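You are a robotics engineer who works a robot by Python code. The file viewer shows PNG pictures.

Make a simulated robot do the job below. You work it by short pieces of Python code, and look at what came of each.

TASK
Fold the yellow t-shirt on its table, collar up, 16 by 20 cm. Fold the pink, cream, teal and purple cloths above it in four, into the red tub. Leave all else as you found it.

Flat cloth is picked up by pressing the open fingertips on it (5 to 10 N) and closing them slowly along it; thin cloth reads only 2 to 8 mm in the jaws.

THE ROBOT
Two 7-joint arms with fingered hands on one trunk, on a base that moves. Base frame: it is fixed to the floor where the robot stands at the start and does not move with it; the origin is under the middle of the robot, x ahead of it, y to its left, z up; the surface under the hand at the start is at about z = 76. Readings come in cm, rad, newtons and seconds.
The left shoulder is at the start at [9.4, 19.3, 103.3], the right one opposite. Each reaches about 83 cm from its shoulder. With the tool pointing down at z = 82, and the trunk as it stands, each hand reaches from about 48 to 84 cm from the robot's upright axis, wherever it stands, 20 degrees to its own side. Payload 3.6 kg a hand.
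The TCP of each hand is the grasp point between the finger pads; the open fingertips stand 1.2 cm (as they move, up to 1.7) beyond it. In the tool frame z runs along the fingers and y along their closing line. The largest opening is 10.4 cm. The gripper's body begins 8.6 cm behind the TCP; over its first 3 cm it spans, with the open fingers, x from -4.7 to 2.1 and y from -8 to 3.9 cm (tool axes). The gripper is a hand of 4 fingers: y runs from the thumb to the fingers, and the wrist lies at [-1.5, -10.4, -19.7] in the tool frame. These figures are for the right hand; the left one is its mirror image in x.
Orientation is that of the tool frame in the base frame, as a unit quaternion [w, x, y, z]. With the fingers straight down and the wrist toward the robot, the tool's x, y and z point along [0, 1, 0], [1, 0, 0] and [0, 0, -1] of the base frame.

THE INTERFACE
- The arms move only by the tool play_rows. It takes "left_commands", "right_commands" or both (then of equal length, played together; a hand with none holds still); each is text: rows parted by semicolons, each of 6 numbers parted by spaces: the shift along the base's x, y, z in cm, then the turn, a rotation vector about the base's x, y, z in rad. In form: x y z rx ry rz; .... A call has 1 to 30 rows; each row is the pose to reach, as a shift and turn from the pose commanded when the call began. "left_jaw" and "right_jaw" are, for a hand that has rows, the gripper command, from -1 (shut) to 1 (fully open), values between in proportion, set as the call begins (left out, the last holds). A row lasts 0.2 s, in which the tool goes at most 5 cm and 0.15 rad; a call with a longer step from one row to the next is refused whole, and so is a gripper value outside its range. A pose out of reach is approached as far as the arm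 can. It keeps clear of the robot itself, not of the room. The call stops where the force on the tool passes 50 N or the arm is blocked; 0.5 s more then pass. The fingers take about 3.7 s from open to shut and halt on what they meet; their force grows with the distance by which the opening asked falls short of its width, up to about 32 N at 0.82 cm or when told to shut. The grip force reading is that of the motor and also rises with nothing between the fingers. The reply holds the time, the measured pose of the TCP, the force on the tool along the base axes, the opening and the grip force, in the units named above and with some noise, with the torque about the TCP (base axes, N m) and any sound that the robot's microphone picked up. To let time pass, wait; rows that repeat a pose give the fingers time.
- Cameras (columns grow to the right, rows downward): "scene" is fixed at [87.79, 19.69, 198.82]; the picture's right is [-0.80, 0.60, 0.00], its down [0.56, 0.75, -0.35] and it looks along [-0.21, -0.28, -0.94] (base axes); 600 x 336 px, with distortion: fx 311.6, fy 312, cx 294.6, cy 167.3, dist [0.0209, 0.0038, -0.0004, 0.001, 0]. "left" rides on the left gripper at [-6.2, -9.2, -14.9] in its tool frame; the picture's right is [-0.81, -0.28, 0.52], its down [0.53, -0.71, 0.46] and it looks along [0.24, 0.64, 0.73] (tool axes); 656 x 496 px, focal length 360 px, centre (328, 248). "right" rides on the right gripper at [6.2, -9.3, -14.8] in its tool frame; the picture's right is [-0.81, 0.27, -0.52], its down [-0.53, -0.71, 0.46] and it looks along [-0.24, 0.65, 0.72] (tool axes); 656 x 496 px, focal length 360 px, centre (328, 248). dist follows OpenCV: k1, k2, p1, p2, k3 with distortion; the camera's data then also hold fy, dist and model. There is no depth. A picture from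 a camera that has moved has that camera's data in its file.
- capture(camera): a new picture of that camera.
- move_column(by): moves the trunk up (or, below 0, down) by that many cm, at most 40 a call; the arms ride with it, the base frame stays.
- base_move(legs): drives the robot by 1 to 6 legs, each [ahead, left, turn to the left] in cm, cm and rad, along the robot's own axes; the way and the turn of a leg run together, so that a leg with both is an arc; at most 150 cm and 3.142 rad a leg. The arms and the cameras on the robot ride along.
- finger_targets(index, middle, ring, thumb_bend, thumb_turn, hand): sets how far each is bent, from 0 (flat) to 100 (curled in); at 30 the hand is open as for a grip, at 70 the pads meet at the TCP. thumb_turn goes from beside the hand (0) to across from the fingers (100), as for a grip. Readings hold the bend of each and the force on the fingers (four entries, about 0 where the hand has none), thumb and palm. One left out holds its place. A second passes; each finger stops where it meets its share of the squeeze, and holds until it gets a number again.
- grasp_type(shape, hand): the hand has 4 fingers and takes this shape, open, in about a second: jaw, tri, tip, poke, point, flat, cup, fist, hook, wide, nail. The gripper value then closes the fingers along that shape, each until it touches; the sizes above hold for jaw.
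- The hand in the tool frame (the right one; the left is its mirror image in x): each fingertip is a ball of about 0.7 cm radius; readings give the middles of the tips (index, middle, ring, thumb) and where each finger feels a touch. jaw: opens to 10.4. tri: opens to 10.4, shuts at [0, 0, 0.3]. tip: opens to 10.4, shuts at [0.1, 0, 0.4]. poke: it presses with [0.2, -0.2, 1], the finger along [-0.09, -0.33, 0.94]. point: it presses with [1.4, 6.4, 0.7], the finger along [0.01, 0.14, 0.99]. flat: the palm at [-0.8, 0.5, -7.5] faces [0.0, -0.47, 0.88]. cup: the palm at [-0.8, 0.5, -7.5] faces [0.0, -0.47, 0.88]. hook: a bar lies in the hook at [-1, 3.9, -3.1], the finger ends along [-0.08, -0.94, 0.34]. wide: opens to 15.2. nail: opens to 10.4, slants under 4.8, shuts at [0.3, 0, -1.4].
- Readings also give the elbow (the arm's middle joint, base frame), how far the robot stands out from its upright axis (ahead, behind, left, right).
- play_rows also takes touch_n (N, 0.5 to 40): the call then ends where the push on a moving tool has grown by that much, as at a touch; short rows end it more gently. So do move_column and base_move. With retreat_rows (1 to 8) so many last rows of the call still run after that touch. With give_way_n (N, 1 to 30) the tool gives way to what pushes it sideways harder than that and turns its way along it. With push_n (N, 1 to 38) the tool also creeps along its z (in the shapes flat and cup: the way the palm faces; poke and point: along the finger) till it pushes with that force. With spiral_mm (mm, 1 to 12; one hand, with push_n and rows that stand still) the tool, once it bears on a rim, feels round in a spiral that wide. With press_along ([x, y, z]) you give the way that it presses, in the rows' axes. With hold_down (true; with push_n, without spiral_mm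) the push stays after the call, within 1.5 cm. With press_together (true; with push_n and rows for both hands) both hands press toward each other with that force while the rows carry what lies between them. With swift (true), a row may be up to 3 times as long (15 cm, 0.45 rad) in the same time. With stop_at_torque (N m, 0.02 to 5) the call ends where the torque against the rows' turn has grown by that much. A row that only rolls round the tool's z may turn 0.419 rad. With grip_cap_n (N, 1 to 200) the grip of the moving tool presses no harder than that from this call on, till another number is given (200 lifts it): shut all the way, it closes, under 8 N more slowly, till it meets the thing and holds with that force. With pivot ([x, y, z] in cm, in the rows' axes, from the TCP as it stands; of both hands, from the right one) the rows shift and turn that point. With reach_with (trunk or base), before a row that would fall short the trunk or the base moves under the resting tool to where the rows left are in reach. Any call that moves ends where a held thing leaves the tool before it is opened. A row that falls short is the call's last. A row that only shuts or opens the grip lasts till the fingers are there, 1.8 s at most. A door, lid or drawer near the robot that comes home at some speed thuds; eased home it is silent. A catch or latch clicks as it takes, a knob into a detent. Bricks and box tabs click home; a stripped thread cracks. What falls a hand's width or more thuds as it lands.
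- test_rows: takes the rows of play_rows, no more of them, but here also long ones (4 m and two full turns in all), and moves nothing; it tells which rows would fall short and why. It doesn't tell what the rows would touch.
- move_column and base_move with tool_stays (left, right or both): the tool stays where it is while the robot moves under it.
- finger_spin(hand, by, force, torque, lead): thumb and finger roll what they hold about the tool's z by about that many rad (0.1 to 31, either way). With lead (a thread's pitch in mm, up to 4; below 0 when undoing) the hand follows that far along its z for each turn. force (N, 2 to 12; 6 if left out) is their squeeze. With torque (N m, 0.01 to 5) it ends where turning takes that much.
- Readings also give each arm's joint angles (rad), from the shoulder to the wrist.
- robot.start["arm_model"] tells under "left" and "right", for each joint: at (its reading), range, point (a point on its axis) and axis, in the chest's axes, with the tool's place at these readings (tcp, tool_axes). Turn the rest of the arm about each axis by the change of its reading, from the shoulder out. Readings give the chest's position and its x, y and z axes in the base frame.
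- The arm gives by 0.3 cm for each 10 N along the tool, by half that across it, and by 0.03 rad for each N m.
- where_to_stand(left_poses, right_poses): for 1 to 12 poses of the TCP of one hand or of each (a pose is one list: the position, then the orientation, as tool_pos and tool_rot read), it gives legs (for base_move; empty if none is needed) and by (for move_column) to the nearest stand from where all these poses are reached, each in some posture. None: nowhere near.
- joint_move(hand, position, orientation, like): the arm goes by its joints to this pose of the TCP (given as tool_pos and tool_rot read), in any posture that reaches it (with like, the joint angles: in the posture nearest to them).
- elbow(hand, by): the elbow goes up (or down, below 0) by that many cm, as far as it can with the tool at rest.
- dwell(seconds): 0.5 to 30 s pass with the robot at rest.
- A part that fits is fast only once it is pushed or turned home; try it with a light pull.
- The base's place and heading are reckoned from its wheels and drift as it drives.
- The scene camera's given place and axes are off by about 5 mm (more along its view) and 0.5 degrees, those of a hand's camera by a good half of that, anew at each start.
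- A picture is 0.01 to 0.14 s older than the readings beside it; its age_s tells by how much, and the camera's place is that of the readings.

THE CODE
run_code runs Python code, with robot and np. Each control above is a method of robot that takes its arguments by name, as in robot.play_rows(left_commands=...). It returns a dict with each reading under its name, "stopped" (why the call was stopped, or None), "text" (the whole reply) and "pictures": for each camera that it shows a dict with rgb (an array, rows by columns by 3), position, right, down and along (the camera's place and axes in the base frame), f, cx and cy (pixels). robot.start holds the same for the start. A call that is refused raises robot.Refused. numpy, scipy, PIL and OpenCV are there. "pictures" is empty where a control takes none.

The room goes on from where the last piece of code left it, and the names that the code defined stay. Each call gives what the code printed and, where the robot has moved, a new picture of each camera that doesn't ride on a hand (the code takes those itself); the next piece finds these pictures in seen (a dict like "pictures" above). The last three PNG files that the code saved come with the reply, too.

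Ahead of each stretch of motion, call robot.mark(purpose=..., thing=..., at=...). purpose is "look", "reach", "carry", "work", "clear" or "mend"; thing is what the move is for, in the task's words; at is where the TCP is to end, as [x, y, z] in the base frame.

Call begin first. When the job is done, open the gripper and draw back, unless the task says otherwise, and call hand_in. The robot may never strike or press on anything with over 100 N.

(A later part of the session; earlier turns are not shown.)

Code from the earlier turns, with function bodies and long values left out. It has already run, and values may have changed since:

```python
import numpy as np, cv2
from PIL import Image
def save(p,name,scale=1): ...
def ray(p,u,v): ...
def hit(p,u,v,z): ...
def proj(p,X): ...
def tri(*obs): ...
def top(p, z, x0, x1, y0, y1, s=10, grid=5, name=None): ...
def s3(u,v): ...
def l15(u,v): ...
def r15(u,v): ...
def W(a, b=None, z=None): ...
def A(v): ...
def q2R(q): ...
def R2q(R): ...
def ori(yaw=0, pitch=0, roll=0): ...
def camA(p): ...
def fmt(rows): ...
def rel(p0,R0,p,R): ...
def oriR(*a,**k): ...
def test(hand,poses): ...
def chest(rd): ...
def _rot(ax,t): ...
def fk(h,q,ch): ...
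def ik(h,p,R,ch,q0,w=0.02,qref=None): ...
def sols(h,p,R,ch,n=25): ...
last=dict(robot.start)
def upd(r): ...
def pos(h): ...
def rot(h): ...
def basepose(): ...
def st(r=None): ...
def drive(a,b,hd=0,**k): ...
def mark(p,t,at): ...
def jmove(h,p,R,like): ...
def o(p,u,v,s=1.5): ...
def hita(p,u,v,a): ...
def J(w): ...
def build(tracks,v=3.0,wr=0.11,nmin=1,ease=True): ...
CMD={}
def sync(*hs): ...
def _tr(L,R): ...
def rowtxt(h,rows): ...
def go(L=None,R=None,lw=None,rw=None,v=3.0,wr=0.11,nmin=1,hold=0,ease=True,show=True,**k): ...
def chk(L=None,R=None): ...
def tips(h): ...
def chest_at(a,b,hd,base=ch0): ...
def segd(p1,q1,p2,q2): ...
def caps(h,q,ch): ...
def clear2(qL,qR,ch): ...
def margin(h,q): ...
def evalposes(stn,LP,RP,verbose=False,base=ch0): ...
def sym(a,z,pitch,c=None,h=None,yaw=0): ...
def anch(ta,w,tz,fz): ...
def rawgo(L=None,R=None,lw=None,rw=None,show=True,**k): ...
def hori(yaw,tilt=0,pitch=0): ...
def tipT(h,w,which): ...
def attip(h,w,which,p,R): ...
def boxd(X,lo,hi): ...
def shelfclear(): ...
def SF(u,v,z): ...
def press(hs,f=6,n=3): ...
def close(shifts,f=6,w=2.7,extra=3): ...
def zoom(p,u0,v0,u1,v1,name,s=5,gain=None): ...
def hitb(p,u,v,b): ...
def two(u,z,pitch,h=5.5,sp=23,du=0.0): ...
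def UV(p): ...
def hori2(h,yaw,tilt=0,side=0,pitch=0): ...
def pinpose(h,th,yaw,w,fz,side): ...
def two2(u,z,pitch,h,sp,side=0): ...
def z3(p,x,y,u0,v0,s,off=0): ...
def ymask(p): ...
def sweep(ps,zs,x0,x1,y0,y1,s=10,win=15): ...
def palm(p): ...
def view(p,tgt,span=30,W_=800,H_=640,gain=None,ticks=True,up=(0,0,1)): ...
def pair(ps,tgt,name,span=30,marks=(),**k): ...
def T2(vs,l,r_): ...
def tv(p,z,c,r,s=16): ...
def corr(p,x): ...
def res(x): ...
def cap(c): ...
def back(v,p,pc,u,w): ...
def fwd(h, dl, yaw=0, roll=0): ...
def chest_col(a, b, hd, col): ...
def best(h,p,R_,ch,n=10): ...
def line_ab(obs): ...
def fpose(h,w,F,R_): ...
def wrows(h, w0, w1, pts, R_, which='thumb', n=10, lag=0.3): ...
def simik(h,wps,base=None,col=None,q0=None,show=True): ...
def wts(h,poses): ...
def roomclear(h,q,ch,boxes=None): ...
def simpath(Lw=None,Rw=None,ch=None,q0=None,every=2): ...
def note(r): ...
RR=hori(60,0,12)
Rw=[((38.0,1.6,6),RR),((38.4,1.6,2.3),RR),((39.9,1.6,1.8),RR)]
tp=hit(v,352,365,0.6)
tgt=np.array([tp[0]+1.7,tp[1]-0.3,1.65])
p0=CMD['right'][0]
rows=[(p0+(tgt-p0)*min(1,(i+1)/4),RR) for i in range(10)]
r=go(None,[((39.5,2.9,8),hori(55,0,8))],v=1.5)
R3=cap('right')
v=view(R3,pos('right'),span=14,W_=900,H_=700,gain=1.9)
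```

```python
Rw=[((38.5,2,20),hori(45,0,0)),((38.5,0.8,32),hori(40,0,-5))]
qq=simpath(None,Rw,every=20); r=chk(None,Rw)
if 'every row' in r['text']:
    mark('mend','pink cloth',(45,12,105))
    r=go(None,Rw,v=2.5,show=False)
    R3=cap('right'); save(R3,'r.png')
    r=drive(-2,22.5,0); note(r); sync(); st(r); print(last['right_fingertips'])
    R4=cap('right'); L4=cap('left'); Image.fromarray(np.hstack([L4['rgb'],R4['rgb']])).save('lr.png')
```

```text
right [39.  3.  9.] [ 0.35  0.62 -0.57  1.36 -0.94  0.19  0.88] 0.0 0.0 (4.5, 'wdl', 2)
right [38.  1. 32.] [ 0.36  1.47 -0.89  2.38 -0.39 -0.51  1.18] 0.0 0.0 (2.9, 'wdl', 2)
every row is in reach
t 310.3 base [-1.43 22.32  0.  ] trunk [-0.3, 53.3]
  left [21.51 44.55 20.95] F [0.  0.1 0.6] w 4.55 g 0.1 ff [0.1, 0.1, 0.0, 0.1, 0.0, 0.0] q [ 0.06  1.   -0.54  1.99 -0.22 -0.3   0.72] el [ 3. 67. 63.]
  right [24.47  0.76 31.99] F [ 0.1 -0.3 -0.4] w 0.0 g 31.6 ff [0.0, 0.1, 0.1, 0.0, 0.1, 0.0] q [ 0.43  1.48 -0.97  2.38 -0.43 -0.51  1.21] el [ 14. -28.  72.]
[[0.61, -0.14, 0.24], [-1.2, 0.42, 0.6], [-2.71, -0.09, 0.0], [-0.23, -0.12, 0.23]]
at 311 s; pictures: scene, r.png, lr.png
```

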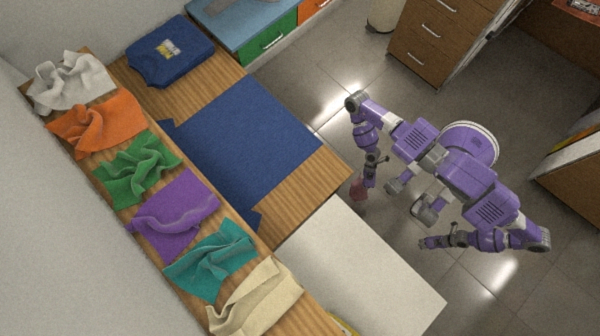

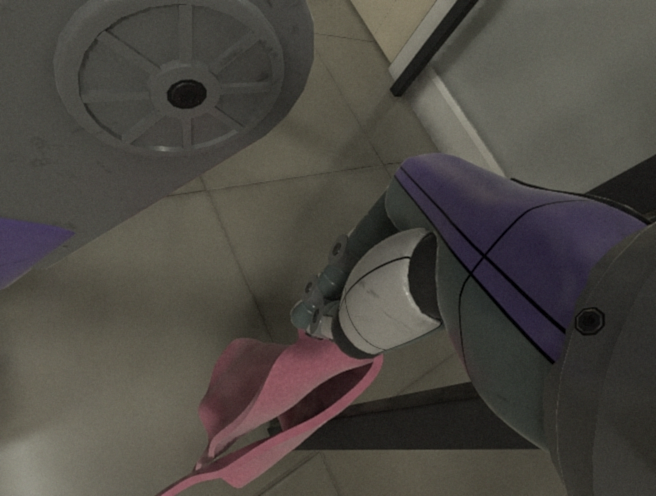

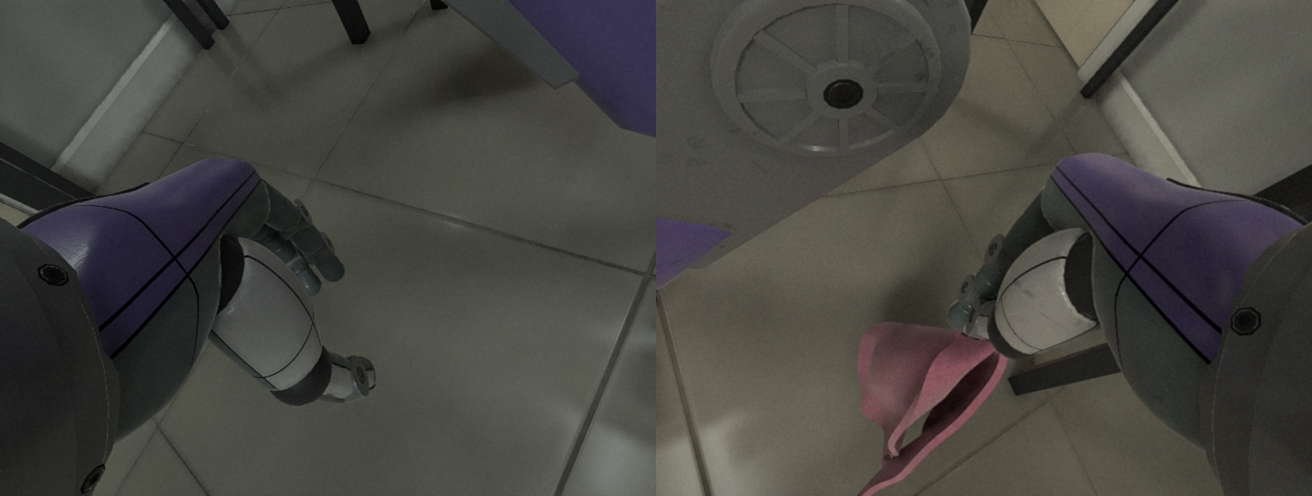

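```python
r=upd(robot.move_column(by=40)); note(r); sync(); st(r); print(last['right_fingertips'])
Rw=[((38,3,84),hori(25,0,0)),((50,7,101),hori(10,0,10)),((57,11,112),hori(5,0,20)),((62,13,114),hori(5,0,25))]
Lw=[((32,46,72),hori(-35,0,5)),((43,45,83),fwd('left',60,-35,5)),((51,41,90),fwd('left',45,-40,15)),((55,36,93),fwd('left',35,-45,20))]
qq=simpath(Lw,Rw,every=4); r=chk(Lw,Rw)
```

```text
t 319.8 base [-1.48 22.32  0.  ] trunk [-40.3, 13.3]
  left [21.41 44.55 60.86] F [-0.2  0.1 -0.2] w 4.55 g 0.0 ff [0.1, 0.0, 0.0, 0.0, 0.1, 0.1] q [ 0.06  1.02 -0.65  1.95  0.24 -0.39  0.41] el [ -0.  67. 100.]
  right [24.35  0.73 71.87] F [ 0.2 -0.3 -0.6] w 0.0 g 32.3 ff [0.1, 0.1, 0.1, 0.0, 0.0, 0.1] q [ 0.27  1.37 -0.79  2.29  0.33 -0.5   0.59] el [  6. -27. 108.]
[[0.61, -0.14, 0.24], [-1.2, 0.42, 0.6], [-2.71, -0.09, 0.0], [-0.23, -0.12, 0.23]]
left [22. 45. 62.] [ 0.06  1.04 -0.64  1.97  0.25 -0.4   0.41] 0.0 0.0 (26.7, 'white', 3)
left [30. 46. 70.] [ 0.15  1.2  -0.54  2.14  0.35 -0.47  0.46] 0.0 0.0 (19.7, 'white', 3)
left [38. 46. 78.] [ 0.15  1.25 -0.36  2.15  0.39 -0.26  0.56] 0.0 0.0 (13.2, 'white', 3)
left [46. 44. 86.] [ 0.34  1.17 -0.36  2.06  0.47 -0.1   0.61] 0.0 0.0 (10.6, 'white', 3)
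left [54. 37. 92.] [ 0.7   0.9  -0.52  1.92  0.52 -0.05  0.63] 0.0 0.0 (14.0, 'white', 3)
left [55. 36. 93.] [ 0.74  0.86 -0.54  1.89  0.52 -0.03  0.63] 0.0 0.0 (14.6, 'white', 3)
right [26.  1. 73.] [ 0.31  1.36 -0.78  2.3   0.37 -0.54  0.59] 0.0 0.0 (12.8, 'wood', 3)
right [36.  3. 82.] [ 0.65  1.23 -0.66  2.37  0.65 -0.94  0.61] 0.0 0.0 (8.0, 'wood', 3)
right [45.  5. 93.] [ 1.07  0.98 -0.61  2.34  0.73 -1.39  0.7 ] 0.0 0.0 (17.3, 'wood', 3)
right [ 53.   8. 106.] [ 1.49  0.69 -0.66  2.16  0.67 -1.69  0.76] 0.0 0.0 (26.1, 'wood', 1)
right [ 61.  13. 114.] [ 1.72  0.48 -0.75  1.87  0.5  -1.61  0.73] 0.0 0.0 (25.4, 'shelf', 3)
right [ 62.  13. 114.] [ 1.73  0.47 -0.76  1.83  0.48 -1.58  0.72] 0.0 0.0 (24.3, 'shelf', 3)
every row is in reach
at 321 s; pictures: scene
```

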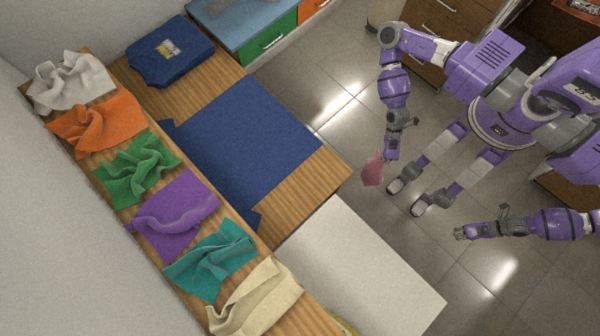

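```python
Rw=[((38,6,84),hori(25,0,0)),((48,10,101),hori(10,0,10)),((55,12,113),hori(5,0,20)),((62,13,115),hori(5,0,25))]
Lw=[((32,46,72),hori(-35,0,5)),((43,45,82),fwd('left',60,-35,5)),((50,40,88),fwd('left',45,-40,20)),((53,33,92),fwd('left',30,-45,35))]
r=chk(Lw,Rw)
if 'every row' in r['text']:
    r=go(Lw,Rw,v=3.3); note(r); print(last['right_fingertips'])
```

```text
every row is in reach
t 325.4 base [-1.48 22.32  0.  ] trunk [-40.3, 13.3]
  left [53.06 32.97 92.1 ] F [-0.6 -0.4  1. ] w 4.55 g 0.1 ff [0.0, 0.0, 0.0, 0.0, 0.0, 0.1] q [ 0.5   0.52 -0.29  2.    0.4  -0.22  0.63] el [ 8. 56. 90.]
  right [ 62.1   13.07 115.16] F [ 0.   0.4 -0.5] w 0.0 g 32.6 ff [0.0, 0.0, 0.1, 0.0, 0.0, 0.0] q [ 1.72  0.43 -0.71  1.81  0.46 -1.61  0.67] el [ 33.  -8. 110.]
NOTE: ["left joints allow a turn about the tool's z of: [4.887, -1.047]", "right joints allow a turn about the tool's z of: [0.698, -2.269]"]
[[0.61, -0.14, 0.24], [-1.2, 0.42, 0.6], [-2.71, -0.09, 0.0], [-0.34, -0.09, 0.07]]
at 326 s; pictures: scene
```

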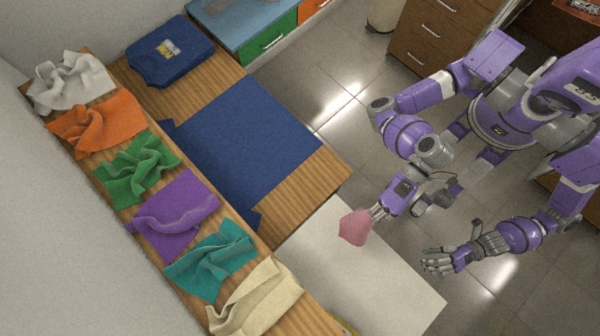

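```python
L=cap('left'); R=cap('right'); S=cap('scene')
Image.fromarray(np.hstack([L['rgb'],R['rgb']])).save('lr.png'); top(S,92,45,80,-5,40,s=22,name='s.png');
```

```text
at 327 s; pictures: lr.png, s.png
```

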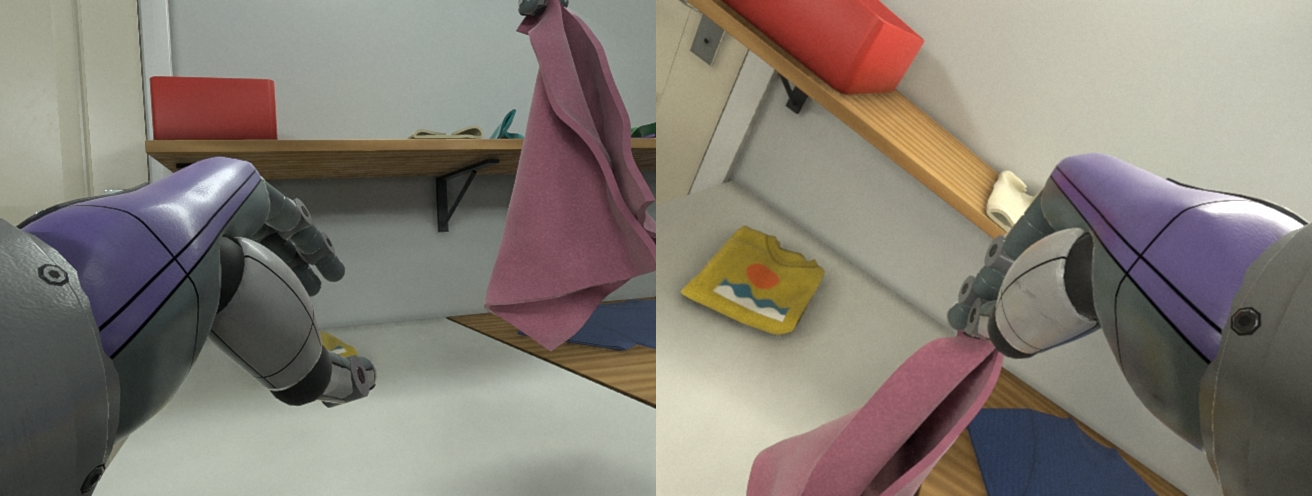

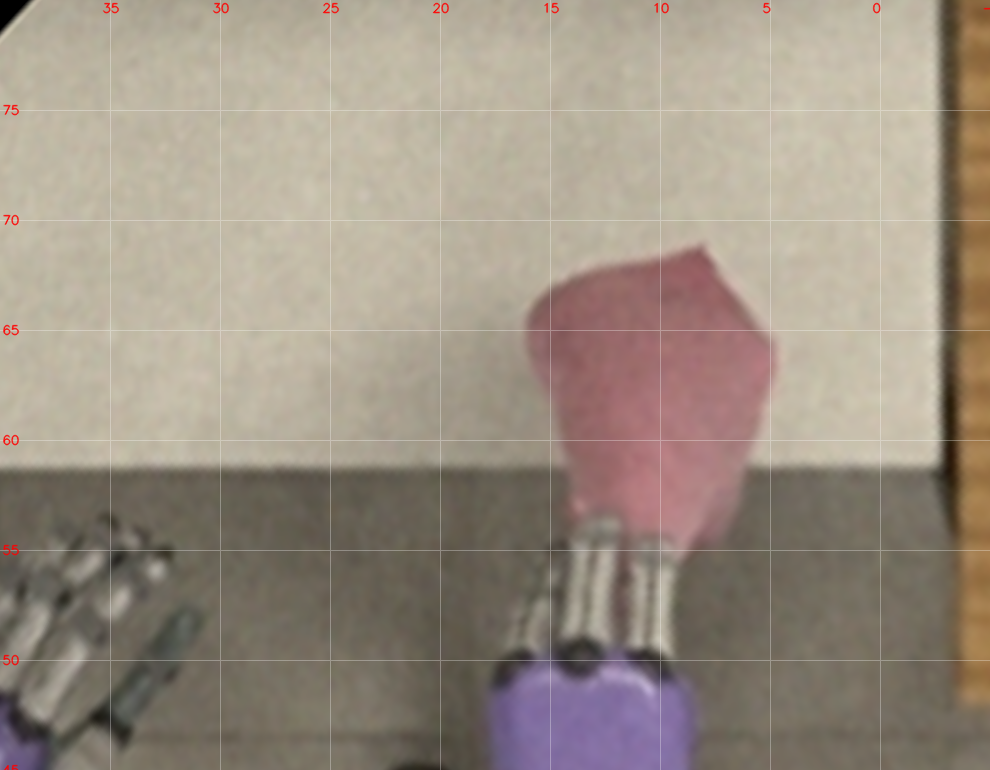

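```python
La=L
Lw=[((50,27,92),fwd('left',20,-58,45))]
r=chk(Lw,None)
if 'every row' in r['text']:
    mark('mend','pink cloth',(56,14,93))
    r=go(Lw,None,v=2.5,lw=3.5)
    Lb=cap('left'); save(Lb,'l.png',1.3)
    V=pair([La,Lb],(59,12,97),'p.png',span=42,W_=800,H_=800); print(La['position'],Lb['position'])
```

```text
every row is in reach
t 331.2 base [-1.48 22.32  0.  ] trunk [-40.3, 13.3]
  left [50.04 27.03 92.09] F [-1.1  0.3  0.7] w 3.37 g 0.0 ff [0.0, 0.0, 0.1, 0.0, 0.0, 0.1] q [ 0.51  0.53 -0.45  1.96  0.53 -0.02  0.7 ] el [ 8. 56. 90.]
  right [ 62.08  13.04 115.14] F [-0.1  0.3 -0.3] w 0.0 g 31.9 ff [0.1, 0.0, 0.1, 0.0, 0.1, 0.0] q [ 1.72  0.43 -0.71  1.82  0.46 -1.61  0.68] el [ 33.  -8. 109.]
[34.98473286 36.43085111 96.18961226] [32.83468802 34.0614205  95.25470835]
at 331 s; pictures: scene, l.png, p.png
```

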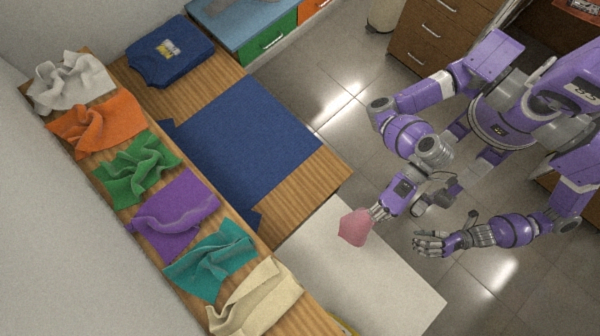

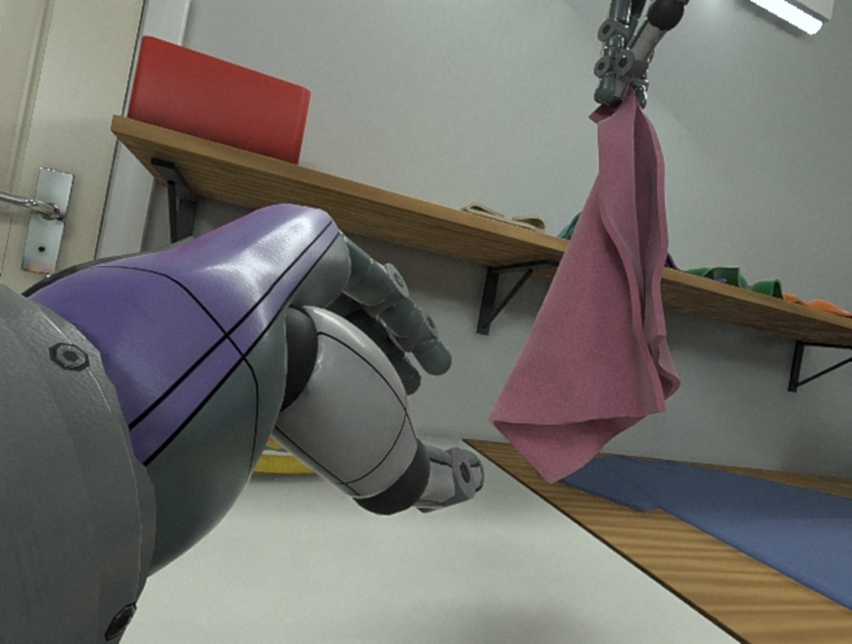

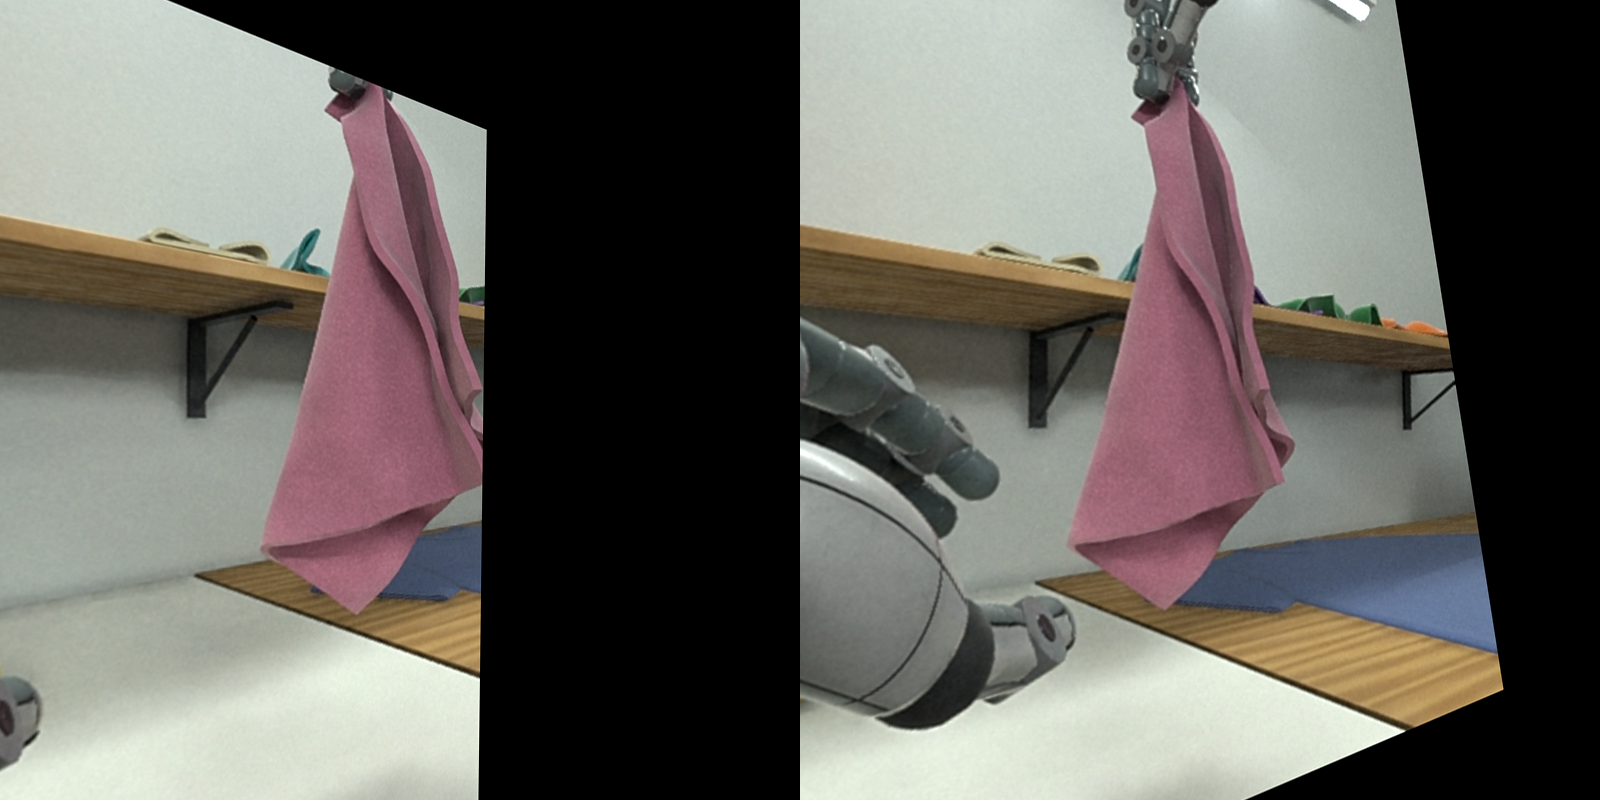

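```python
print(T2(V,(357,613),(1165,609)),T2(V,(472,390),(1262,389)))
Lw=[((48.5,20,92.5),fwd('left',15,-42,58)),((49,14,93),fwd('left',10,-28,70))]
qq=simpath(Lw,None,every=4); r=chk(Lw,None)
if 'every row' in r['text']:
    r=go(Lw,None,v=2.5)
    Lc=cap('left'); save(Lc,'l.png',1.3)
    V=pair([Lb,Lc],(58,11,95),'p.png',span=28,W_=800,H_=800); print(Lb['position'],Lc['position'])
```

```text
(array([63. , 11.3, 85.1]), [0.18, 0.18]) (array([53.4, 13.1, 97.3]), [0.05, 0.05])
left [50. 26. 92.] [ 0.46  0.44 -0.41  1.97  0.49 -0.05  0.67] 0.0 0.0 (13.4, 'white', 3)
left [49. 20. 93.] [ 0.19 -0.3  -0.28  2.    0.14 -0.11  0.48] 0.0 0.0 (14.2, 'white', 3)
left [49. 14. 93.] [ 0.3  -0.32 -0.62  1.77 -1.76 -0.63  2.48] 0.0 0.0 (14.4, 'white', 3)
every row is in reach
t 336.1 base [-1.48 22.32  0.  ] trunk [-40.3, 13.3]
  left [49.12 14.   93.11] F [-0.5 -0.   1.1] w 3.37 g 0.1 ff [0.0, 0.1, 0.0, 0.0, 0.0, 0.0] q [ 0.6  -0.03 -0.93  1.78  1.73  1.06 -0.68] el [10. 38. 86.]
  right [ 62.07  13.01 115.12] F [-0.   0.7 -0.4] w 0.0 g 31.6 ff [0.1, 0.0, 0.0, 0.1, 0.0, 0.0] q [ 1.72  0.43 -0.71  1.82  0.46 -1.61  0.67] el [ 33.  -8. 109.]
[32.83468802 34.0614205  95.25470835] [31.18634905 11.32129489 98.22758552]
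at 336 s; pictures: scene, l.png, p.png
```

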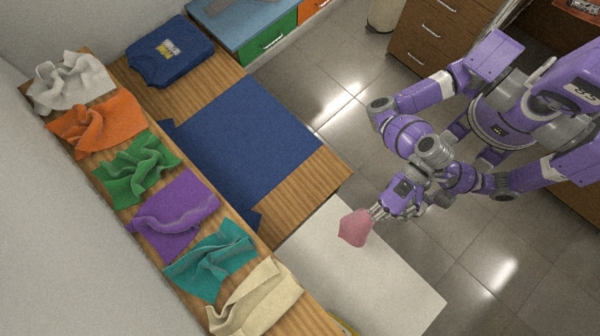

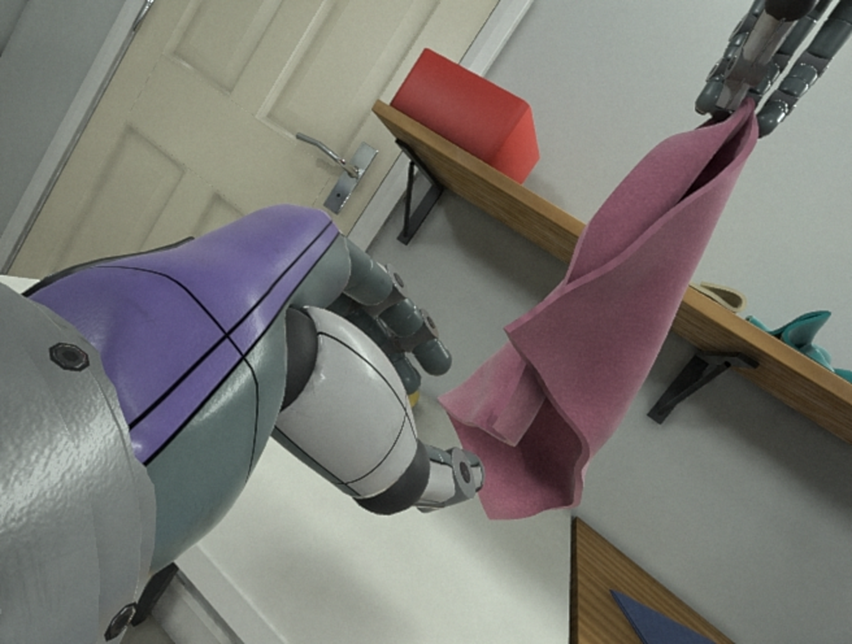

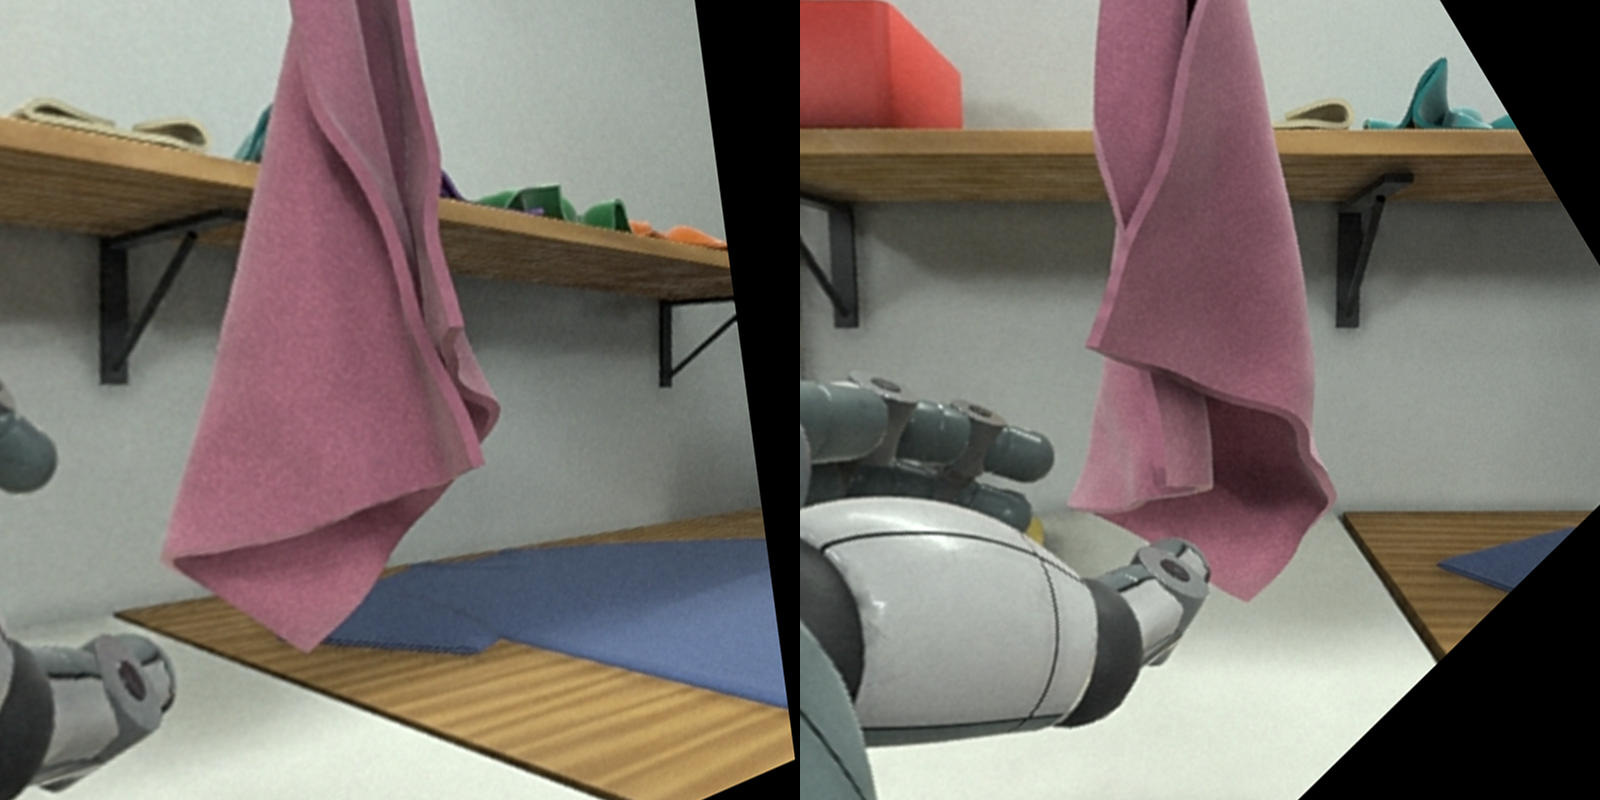

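```python
X=T2(V,(449,328),(1087,346)); print('X',X,np.linalg.norm(X[0]-pos('right')))
Y=T2(V,(478,464),(1165,487)); print('Y',Y,np.linalg.norm(Y[0]-pos('right')))
print('bottom',T2(V,(308,652),(1249,600)))
print('leftfold',T2(V,(165,556),(1070,506)))
print('Xlower fold',T2(V,(499,410),(1300,425)), T2(V,(452,368),(1165,372)))
V=pair([Lb,Lc],X[0],'p.png',span=12,W_=800,H_=700)
V2=pair([Lb,Lc],pos('right')-[0,0,3],'p2.png',span=12,W_=800,H_=600)
```

```text
X (array([52.5, 14.2, 97.1]), [0.03, 0.03]) 20.44003321439435
Y (array([53.3, 12.1, 93. ]), [0.03, 0.03]) 23.81413418975608
bottom (array([66.7,  8.5, 84.2]), [0.15, 0.15])
leftfold (array([64.4, 16.6, 89.5]), [0.08, 0.08])
Xlower fold (array([56.2,  7.8, 94.5]), [0.13, 0.13]) (array([54.4, 12.1, 96.2]), [0.13, 0.13])
at 336 s; pictures: p.png, p2.png
```

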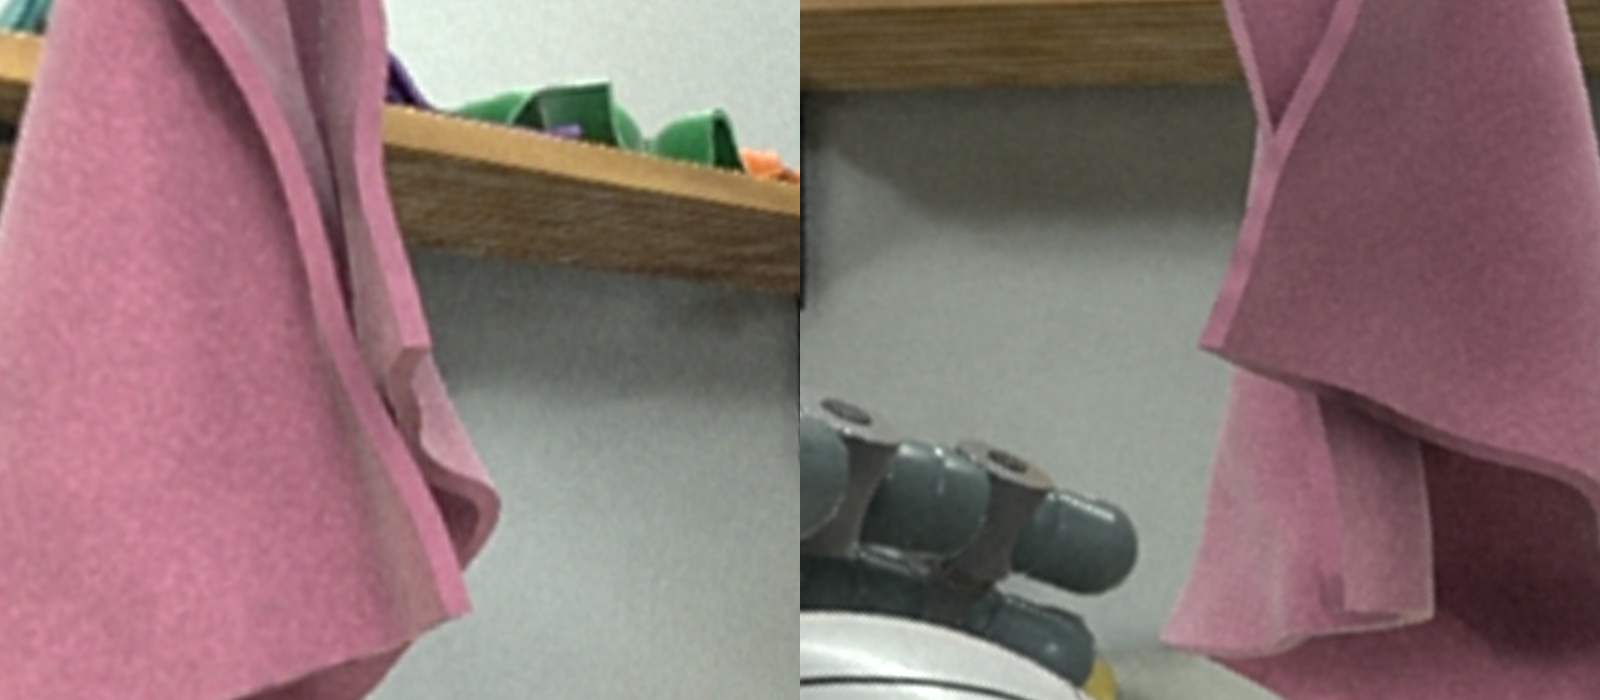

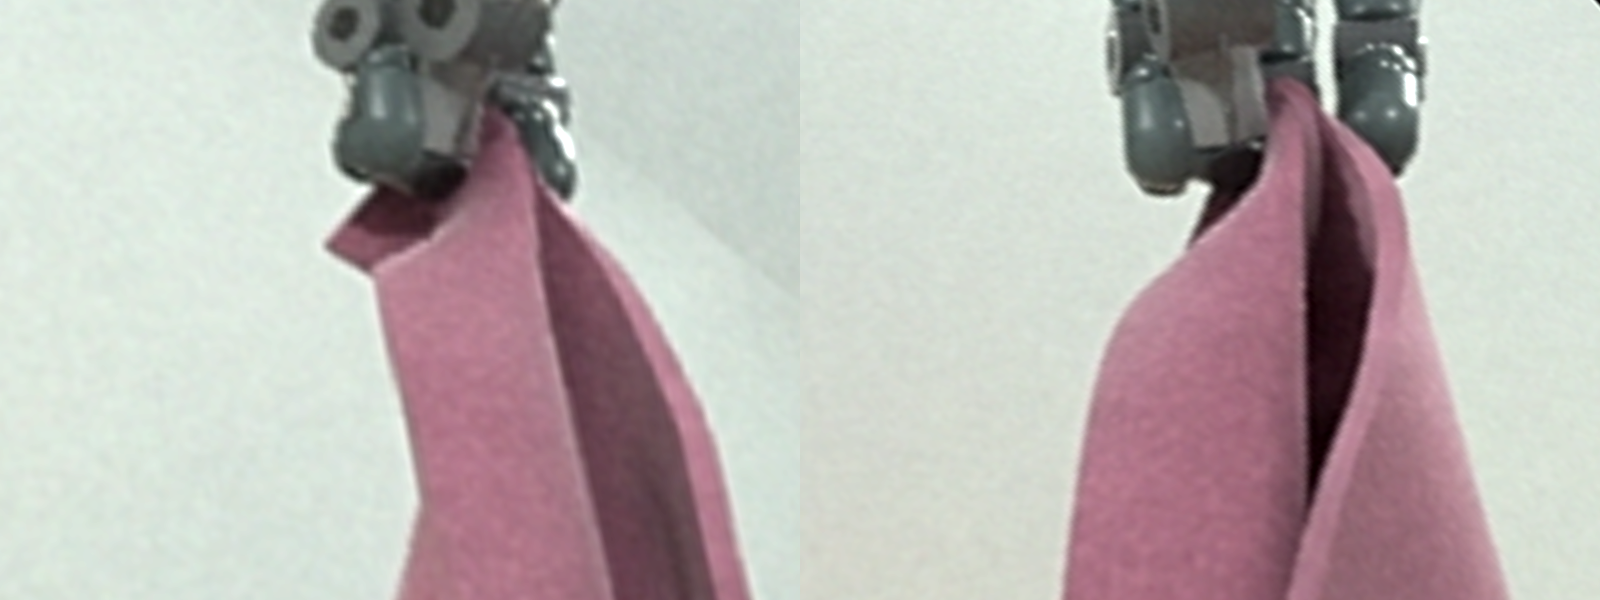

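```python
RL=fwd('left',0,-12,82)
Lw=[((51.5,12.9,93.8),fwd('left',4,-17,78)),((55.0,12.6,94.1),RL)]
r=chk(Lw,None)
if 'every row' in r['text']:
    r=go(Lw,None,v=1.5)
    Ld=cap('left'); V=pair([Lc,Ld],(54.5,12.5,94),'p.png',span=13,W_=800,H_=700); print(tips('left').round(1))
```

```text
every row is in reach
t 338.0 base [-1.48 22.32  0.  ] trunk [-40.3, 13.4]
  left [55.11 12.61 94.21] F [-0.7 -0.2  1.4] w 3.37 g 0.1 ff [0.1, 0.0, 0.1, 0.0, 0.0, 0.1] q [ 0.97 -0.22 -1.1   1.26  1.82  1.54 -0.2 ] el [20. 33. 91.]
  right [ 62.08  13.03 115.14] F [-0.5  0.1 -0.2] w 0.0 g 32.1 ff [0.1, 0.0, 0.0, 0.0, 0.0, 0.0] q [ 1.72  0.43 -0.71  1.82  0.46 -1.61  0.68] el [ 33.  -8. 109.]
[[56.  14.8 95.1]
 [56.  15.  93.5]
 [55.7 15.4 91.8]
 [54.9 10.2 93.9]]
at 338 s; pictures: scene, p.png
```

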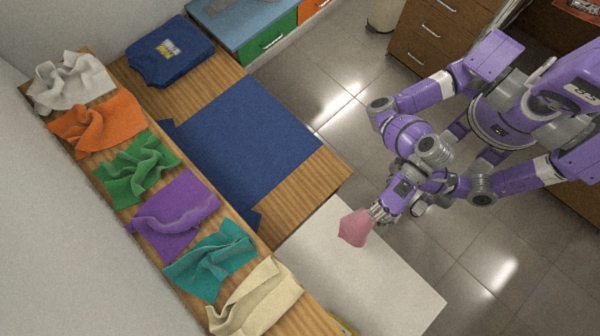

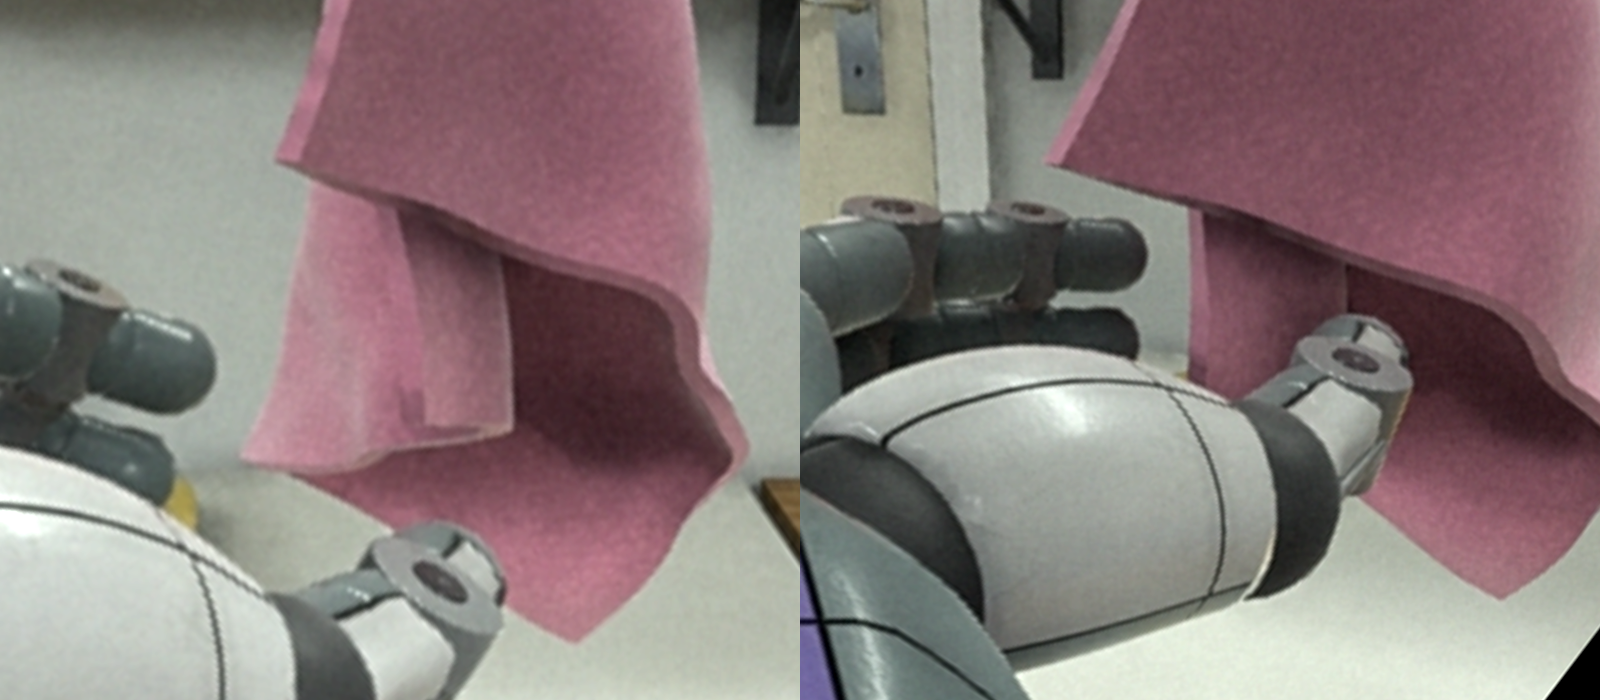

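```python
p0,RL=CMD['left']; tgt=p0+np.array([0.1,-0.7,0.1])
rows=[(p0+(tgt-p0)*min(1,(i+1)/3),RL) for i in range(9)]
r=rawgo(rows,None,lw=0,grip_cap_n=8); note(r); print(last['left_fingertips'],last['left_bend'])
Ld=cap('left'); v=view(Ld,(55,12,94.5),span=13,W_=900,H_=700); Image.fromarray(v['rgb']).save('a.png')
```

```text
t 340.1 base [-1.48 22.32  0.  ] trunk [-40.3, 13.4]
  left [55.21 11.93 94.26] F [-0.5  0.1  1.6] w 0.0 g 7.9 ff [0.0, 0.0, 0.1, 0.1, 0.1, 0.0] q [ 1.03 -0.21 -1.18  1.24  1.91  1.6  -0.18] el [22. 33. 92.]
  right [ 62.08  13.02 115.11] F [-0.2  0.1 -0.4] w 0.0 g 31.7 ff [0.0, 0.0, 0.1, 0.0, 0.0, 0.1] q [ 1.72  0.43 -0.71  1.82  0.46 -1.61  0.67] el [ 33.  -8. 109.]
NOTE: ["left joints allow a turn about the tool's z of: [3.491, -1.571]"]
[[-0.63, 0.55, 0.52], [1.07, 0.37, 0.5], [2.7, -0.01, 0.08], [0.09, -0.81, 0.54]] [67.0, 70.0, 72.0, 32.0, 100.0]
at 340 s; pictures: scene, a.png
```

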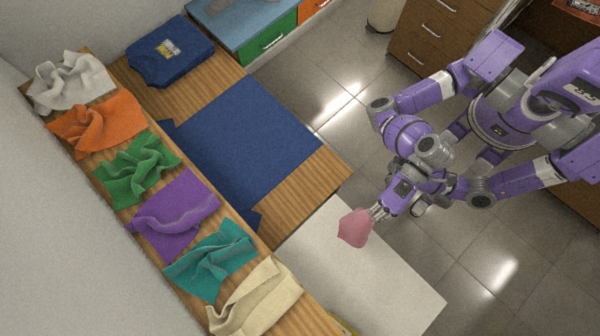

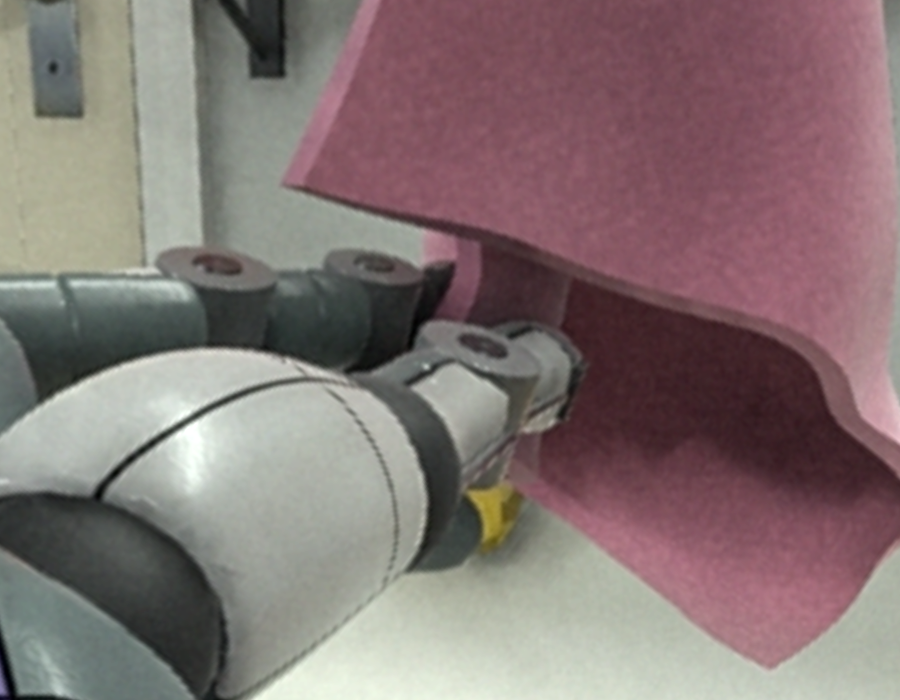

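```python
Lw=[((51,19,94.5),fwd('left',12,-40,58)),((51.5,26,97),fwd('left',18,-52,42)),((56,30,104),fwd('left',25,-35,20)),((60,31,112),fwd('left',30,-15,5))]
Rw=[((59.5,12,110),hori(5,0,28)),((58.5,10,106),hori(6,0,33)),((59,9.5,104),hori(8,0,40)),((60,11,104),hori(10,0,45))]
r=chk(Lw,Rw)
if 'every row' in r['text']:
    r=go(Lw,Rw,v=2.5); note(r); print(last['left_fingertips'],last['right_fingertips'])
    L=cap('left'); R=cap('right'); S=cap('scene')
    Image.fromarray(np.hstack([L['rgb'],R['rgb']])).save('lr.png'); top(S,95,45,80,-5,40,s=22,name='s.png');
```

```text
every row is in reach
t 344.9 base [-1.48 22.32  0.  ] trunk [-40.3, 13.4]
  left [ 60.03  30.7  111.93] F [-0.4 -7.9 -3.2] w 0.0 g 8.1 ff [0.0, 0.0, 0.0, 0.0, 0.1, 0.0] q [ 2.25  0.83 -1.95  2.13  2.86  1.11 -1.14] el [ 28.  63. 120.]
  right [ 59.98  11.42 104.36] F [0.3 8.1 3.2] w 0.0 g 31.9 ff [0.0, 0.0, 0.0, 0.0, 0.0, 0.0] q [ 1.24  0.66 -0.78  2.12 -0.05 -1.12  0.85] el [ 24. -14. 100.]
NOTE: ["left joints allow a turn about the tool's z of: [5.411, 0.0]", "right joints allow a turn about the tool's z of: [2.094, -4.712]"]
[[-0.63, 0.55, 0.52], [1.19, 0.25, 0.48], [2.7, -0.01, 0.08], [-0.09, -0.96, 0.47]] [[0.59, -0.12, 0.34], [-1.21, 0.49, 0.63], [-2.71, -0.09, 0.0], [-0.2, -0.07, 0.12]]
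at 346 s; pictures: scene, lr.png, s.png
```

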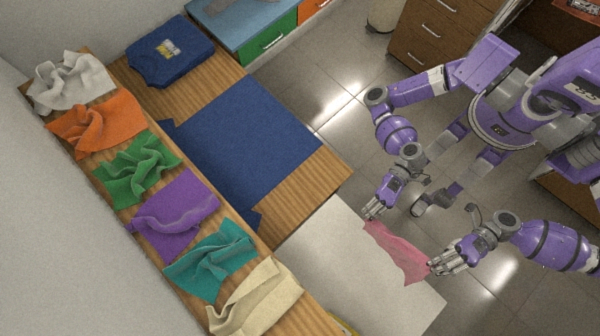

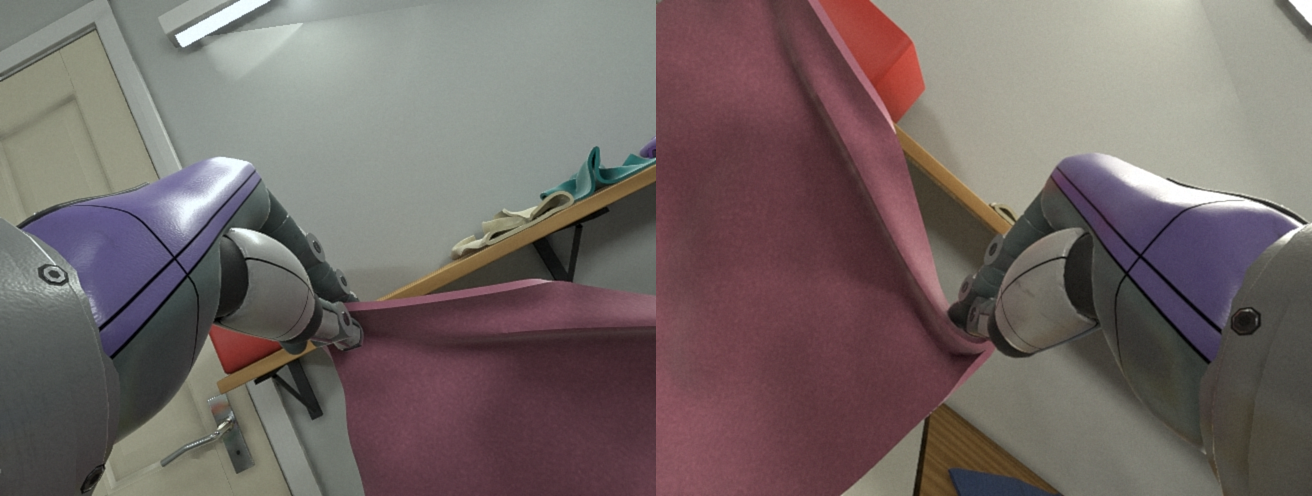

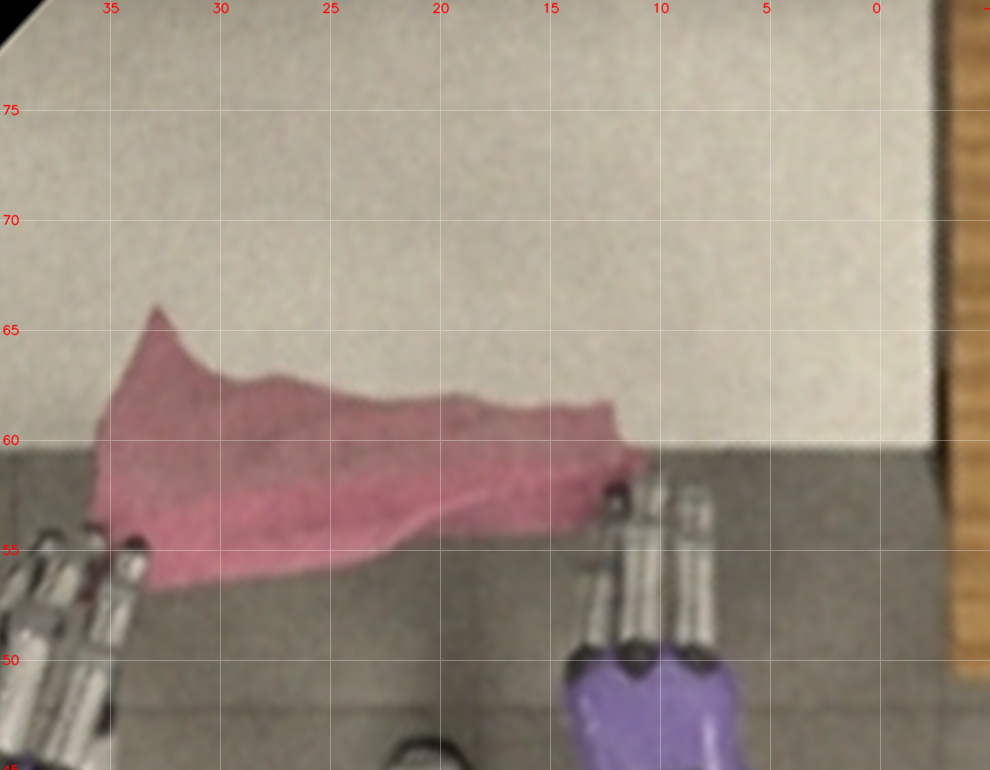

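```python
p0,RR=CMD['right']; tgt=np.array([60,13.5,104.3])
rows=[(p0+(tgt-p0)*min(1,(i+1)/3),RR) for i in range(8)]
mark('mend','pink cloth',tgt)
r=rawgo(None,rows,rw=3.5); note(r); print(last['right_fingertips'],last['right_bend'])
L=cap('left'); R=cap('right'); S=cap('scene')
Image.fromarray(np.hstack([L['rgb'],R['rgb']])).save('lr.png'); top(S,95,45,80,-5,40,s=22,name='s.png');
```

```text
t 347.9 base [-1.48 22.32  0.  ] trunk [-40.3, 13.4]
  left [ 60.11  31.06 112.  ] F [-0.5 -0.9  0.6] w 0.0 g 8.2 ff [0.1, 0.0, 0.1, 0.0, 0.1, 0.0] q [ 2.25  0.84 -1.95  2.13  2.86  1.11 -1.13] el [ 28.  63. 120.]
  right [ 60.06  13.54 104.44] F [0.2 0.7 0.3] w 3.38 g 0.0 ff [0.0, 0.0, 0.0, 0.0, 0.0, 0.0] q [ 1.26  0.58 -0.81  2.1  -0.09 -1.18  0.83] el [ 26. -12.  99.]
NOTE: ["right joints allow a turn about the tool's z of: [2.094, -4.712]"]
[[0.63, 2.38, 0.43], [-1.1, 2.54, 0.37], [-2.65, 2.53, 0.04], [0.05, -2.59, 0.31]] [57.0, 56.0, 57.0, 57.0, 100.0]
at 349 s; pictures: scene, lr.png, s.png
```

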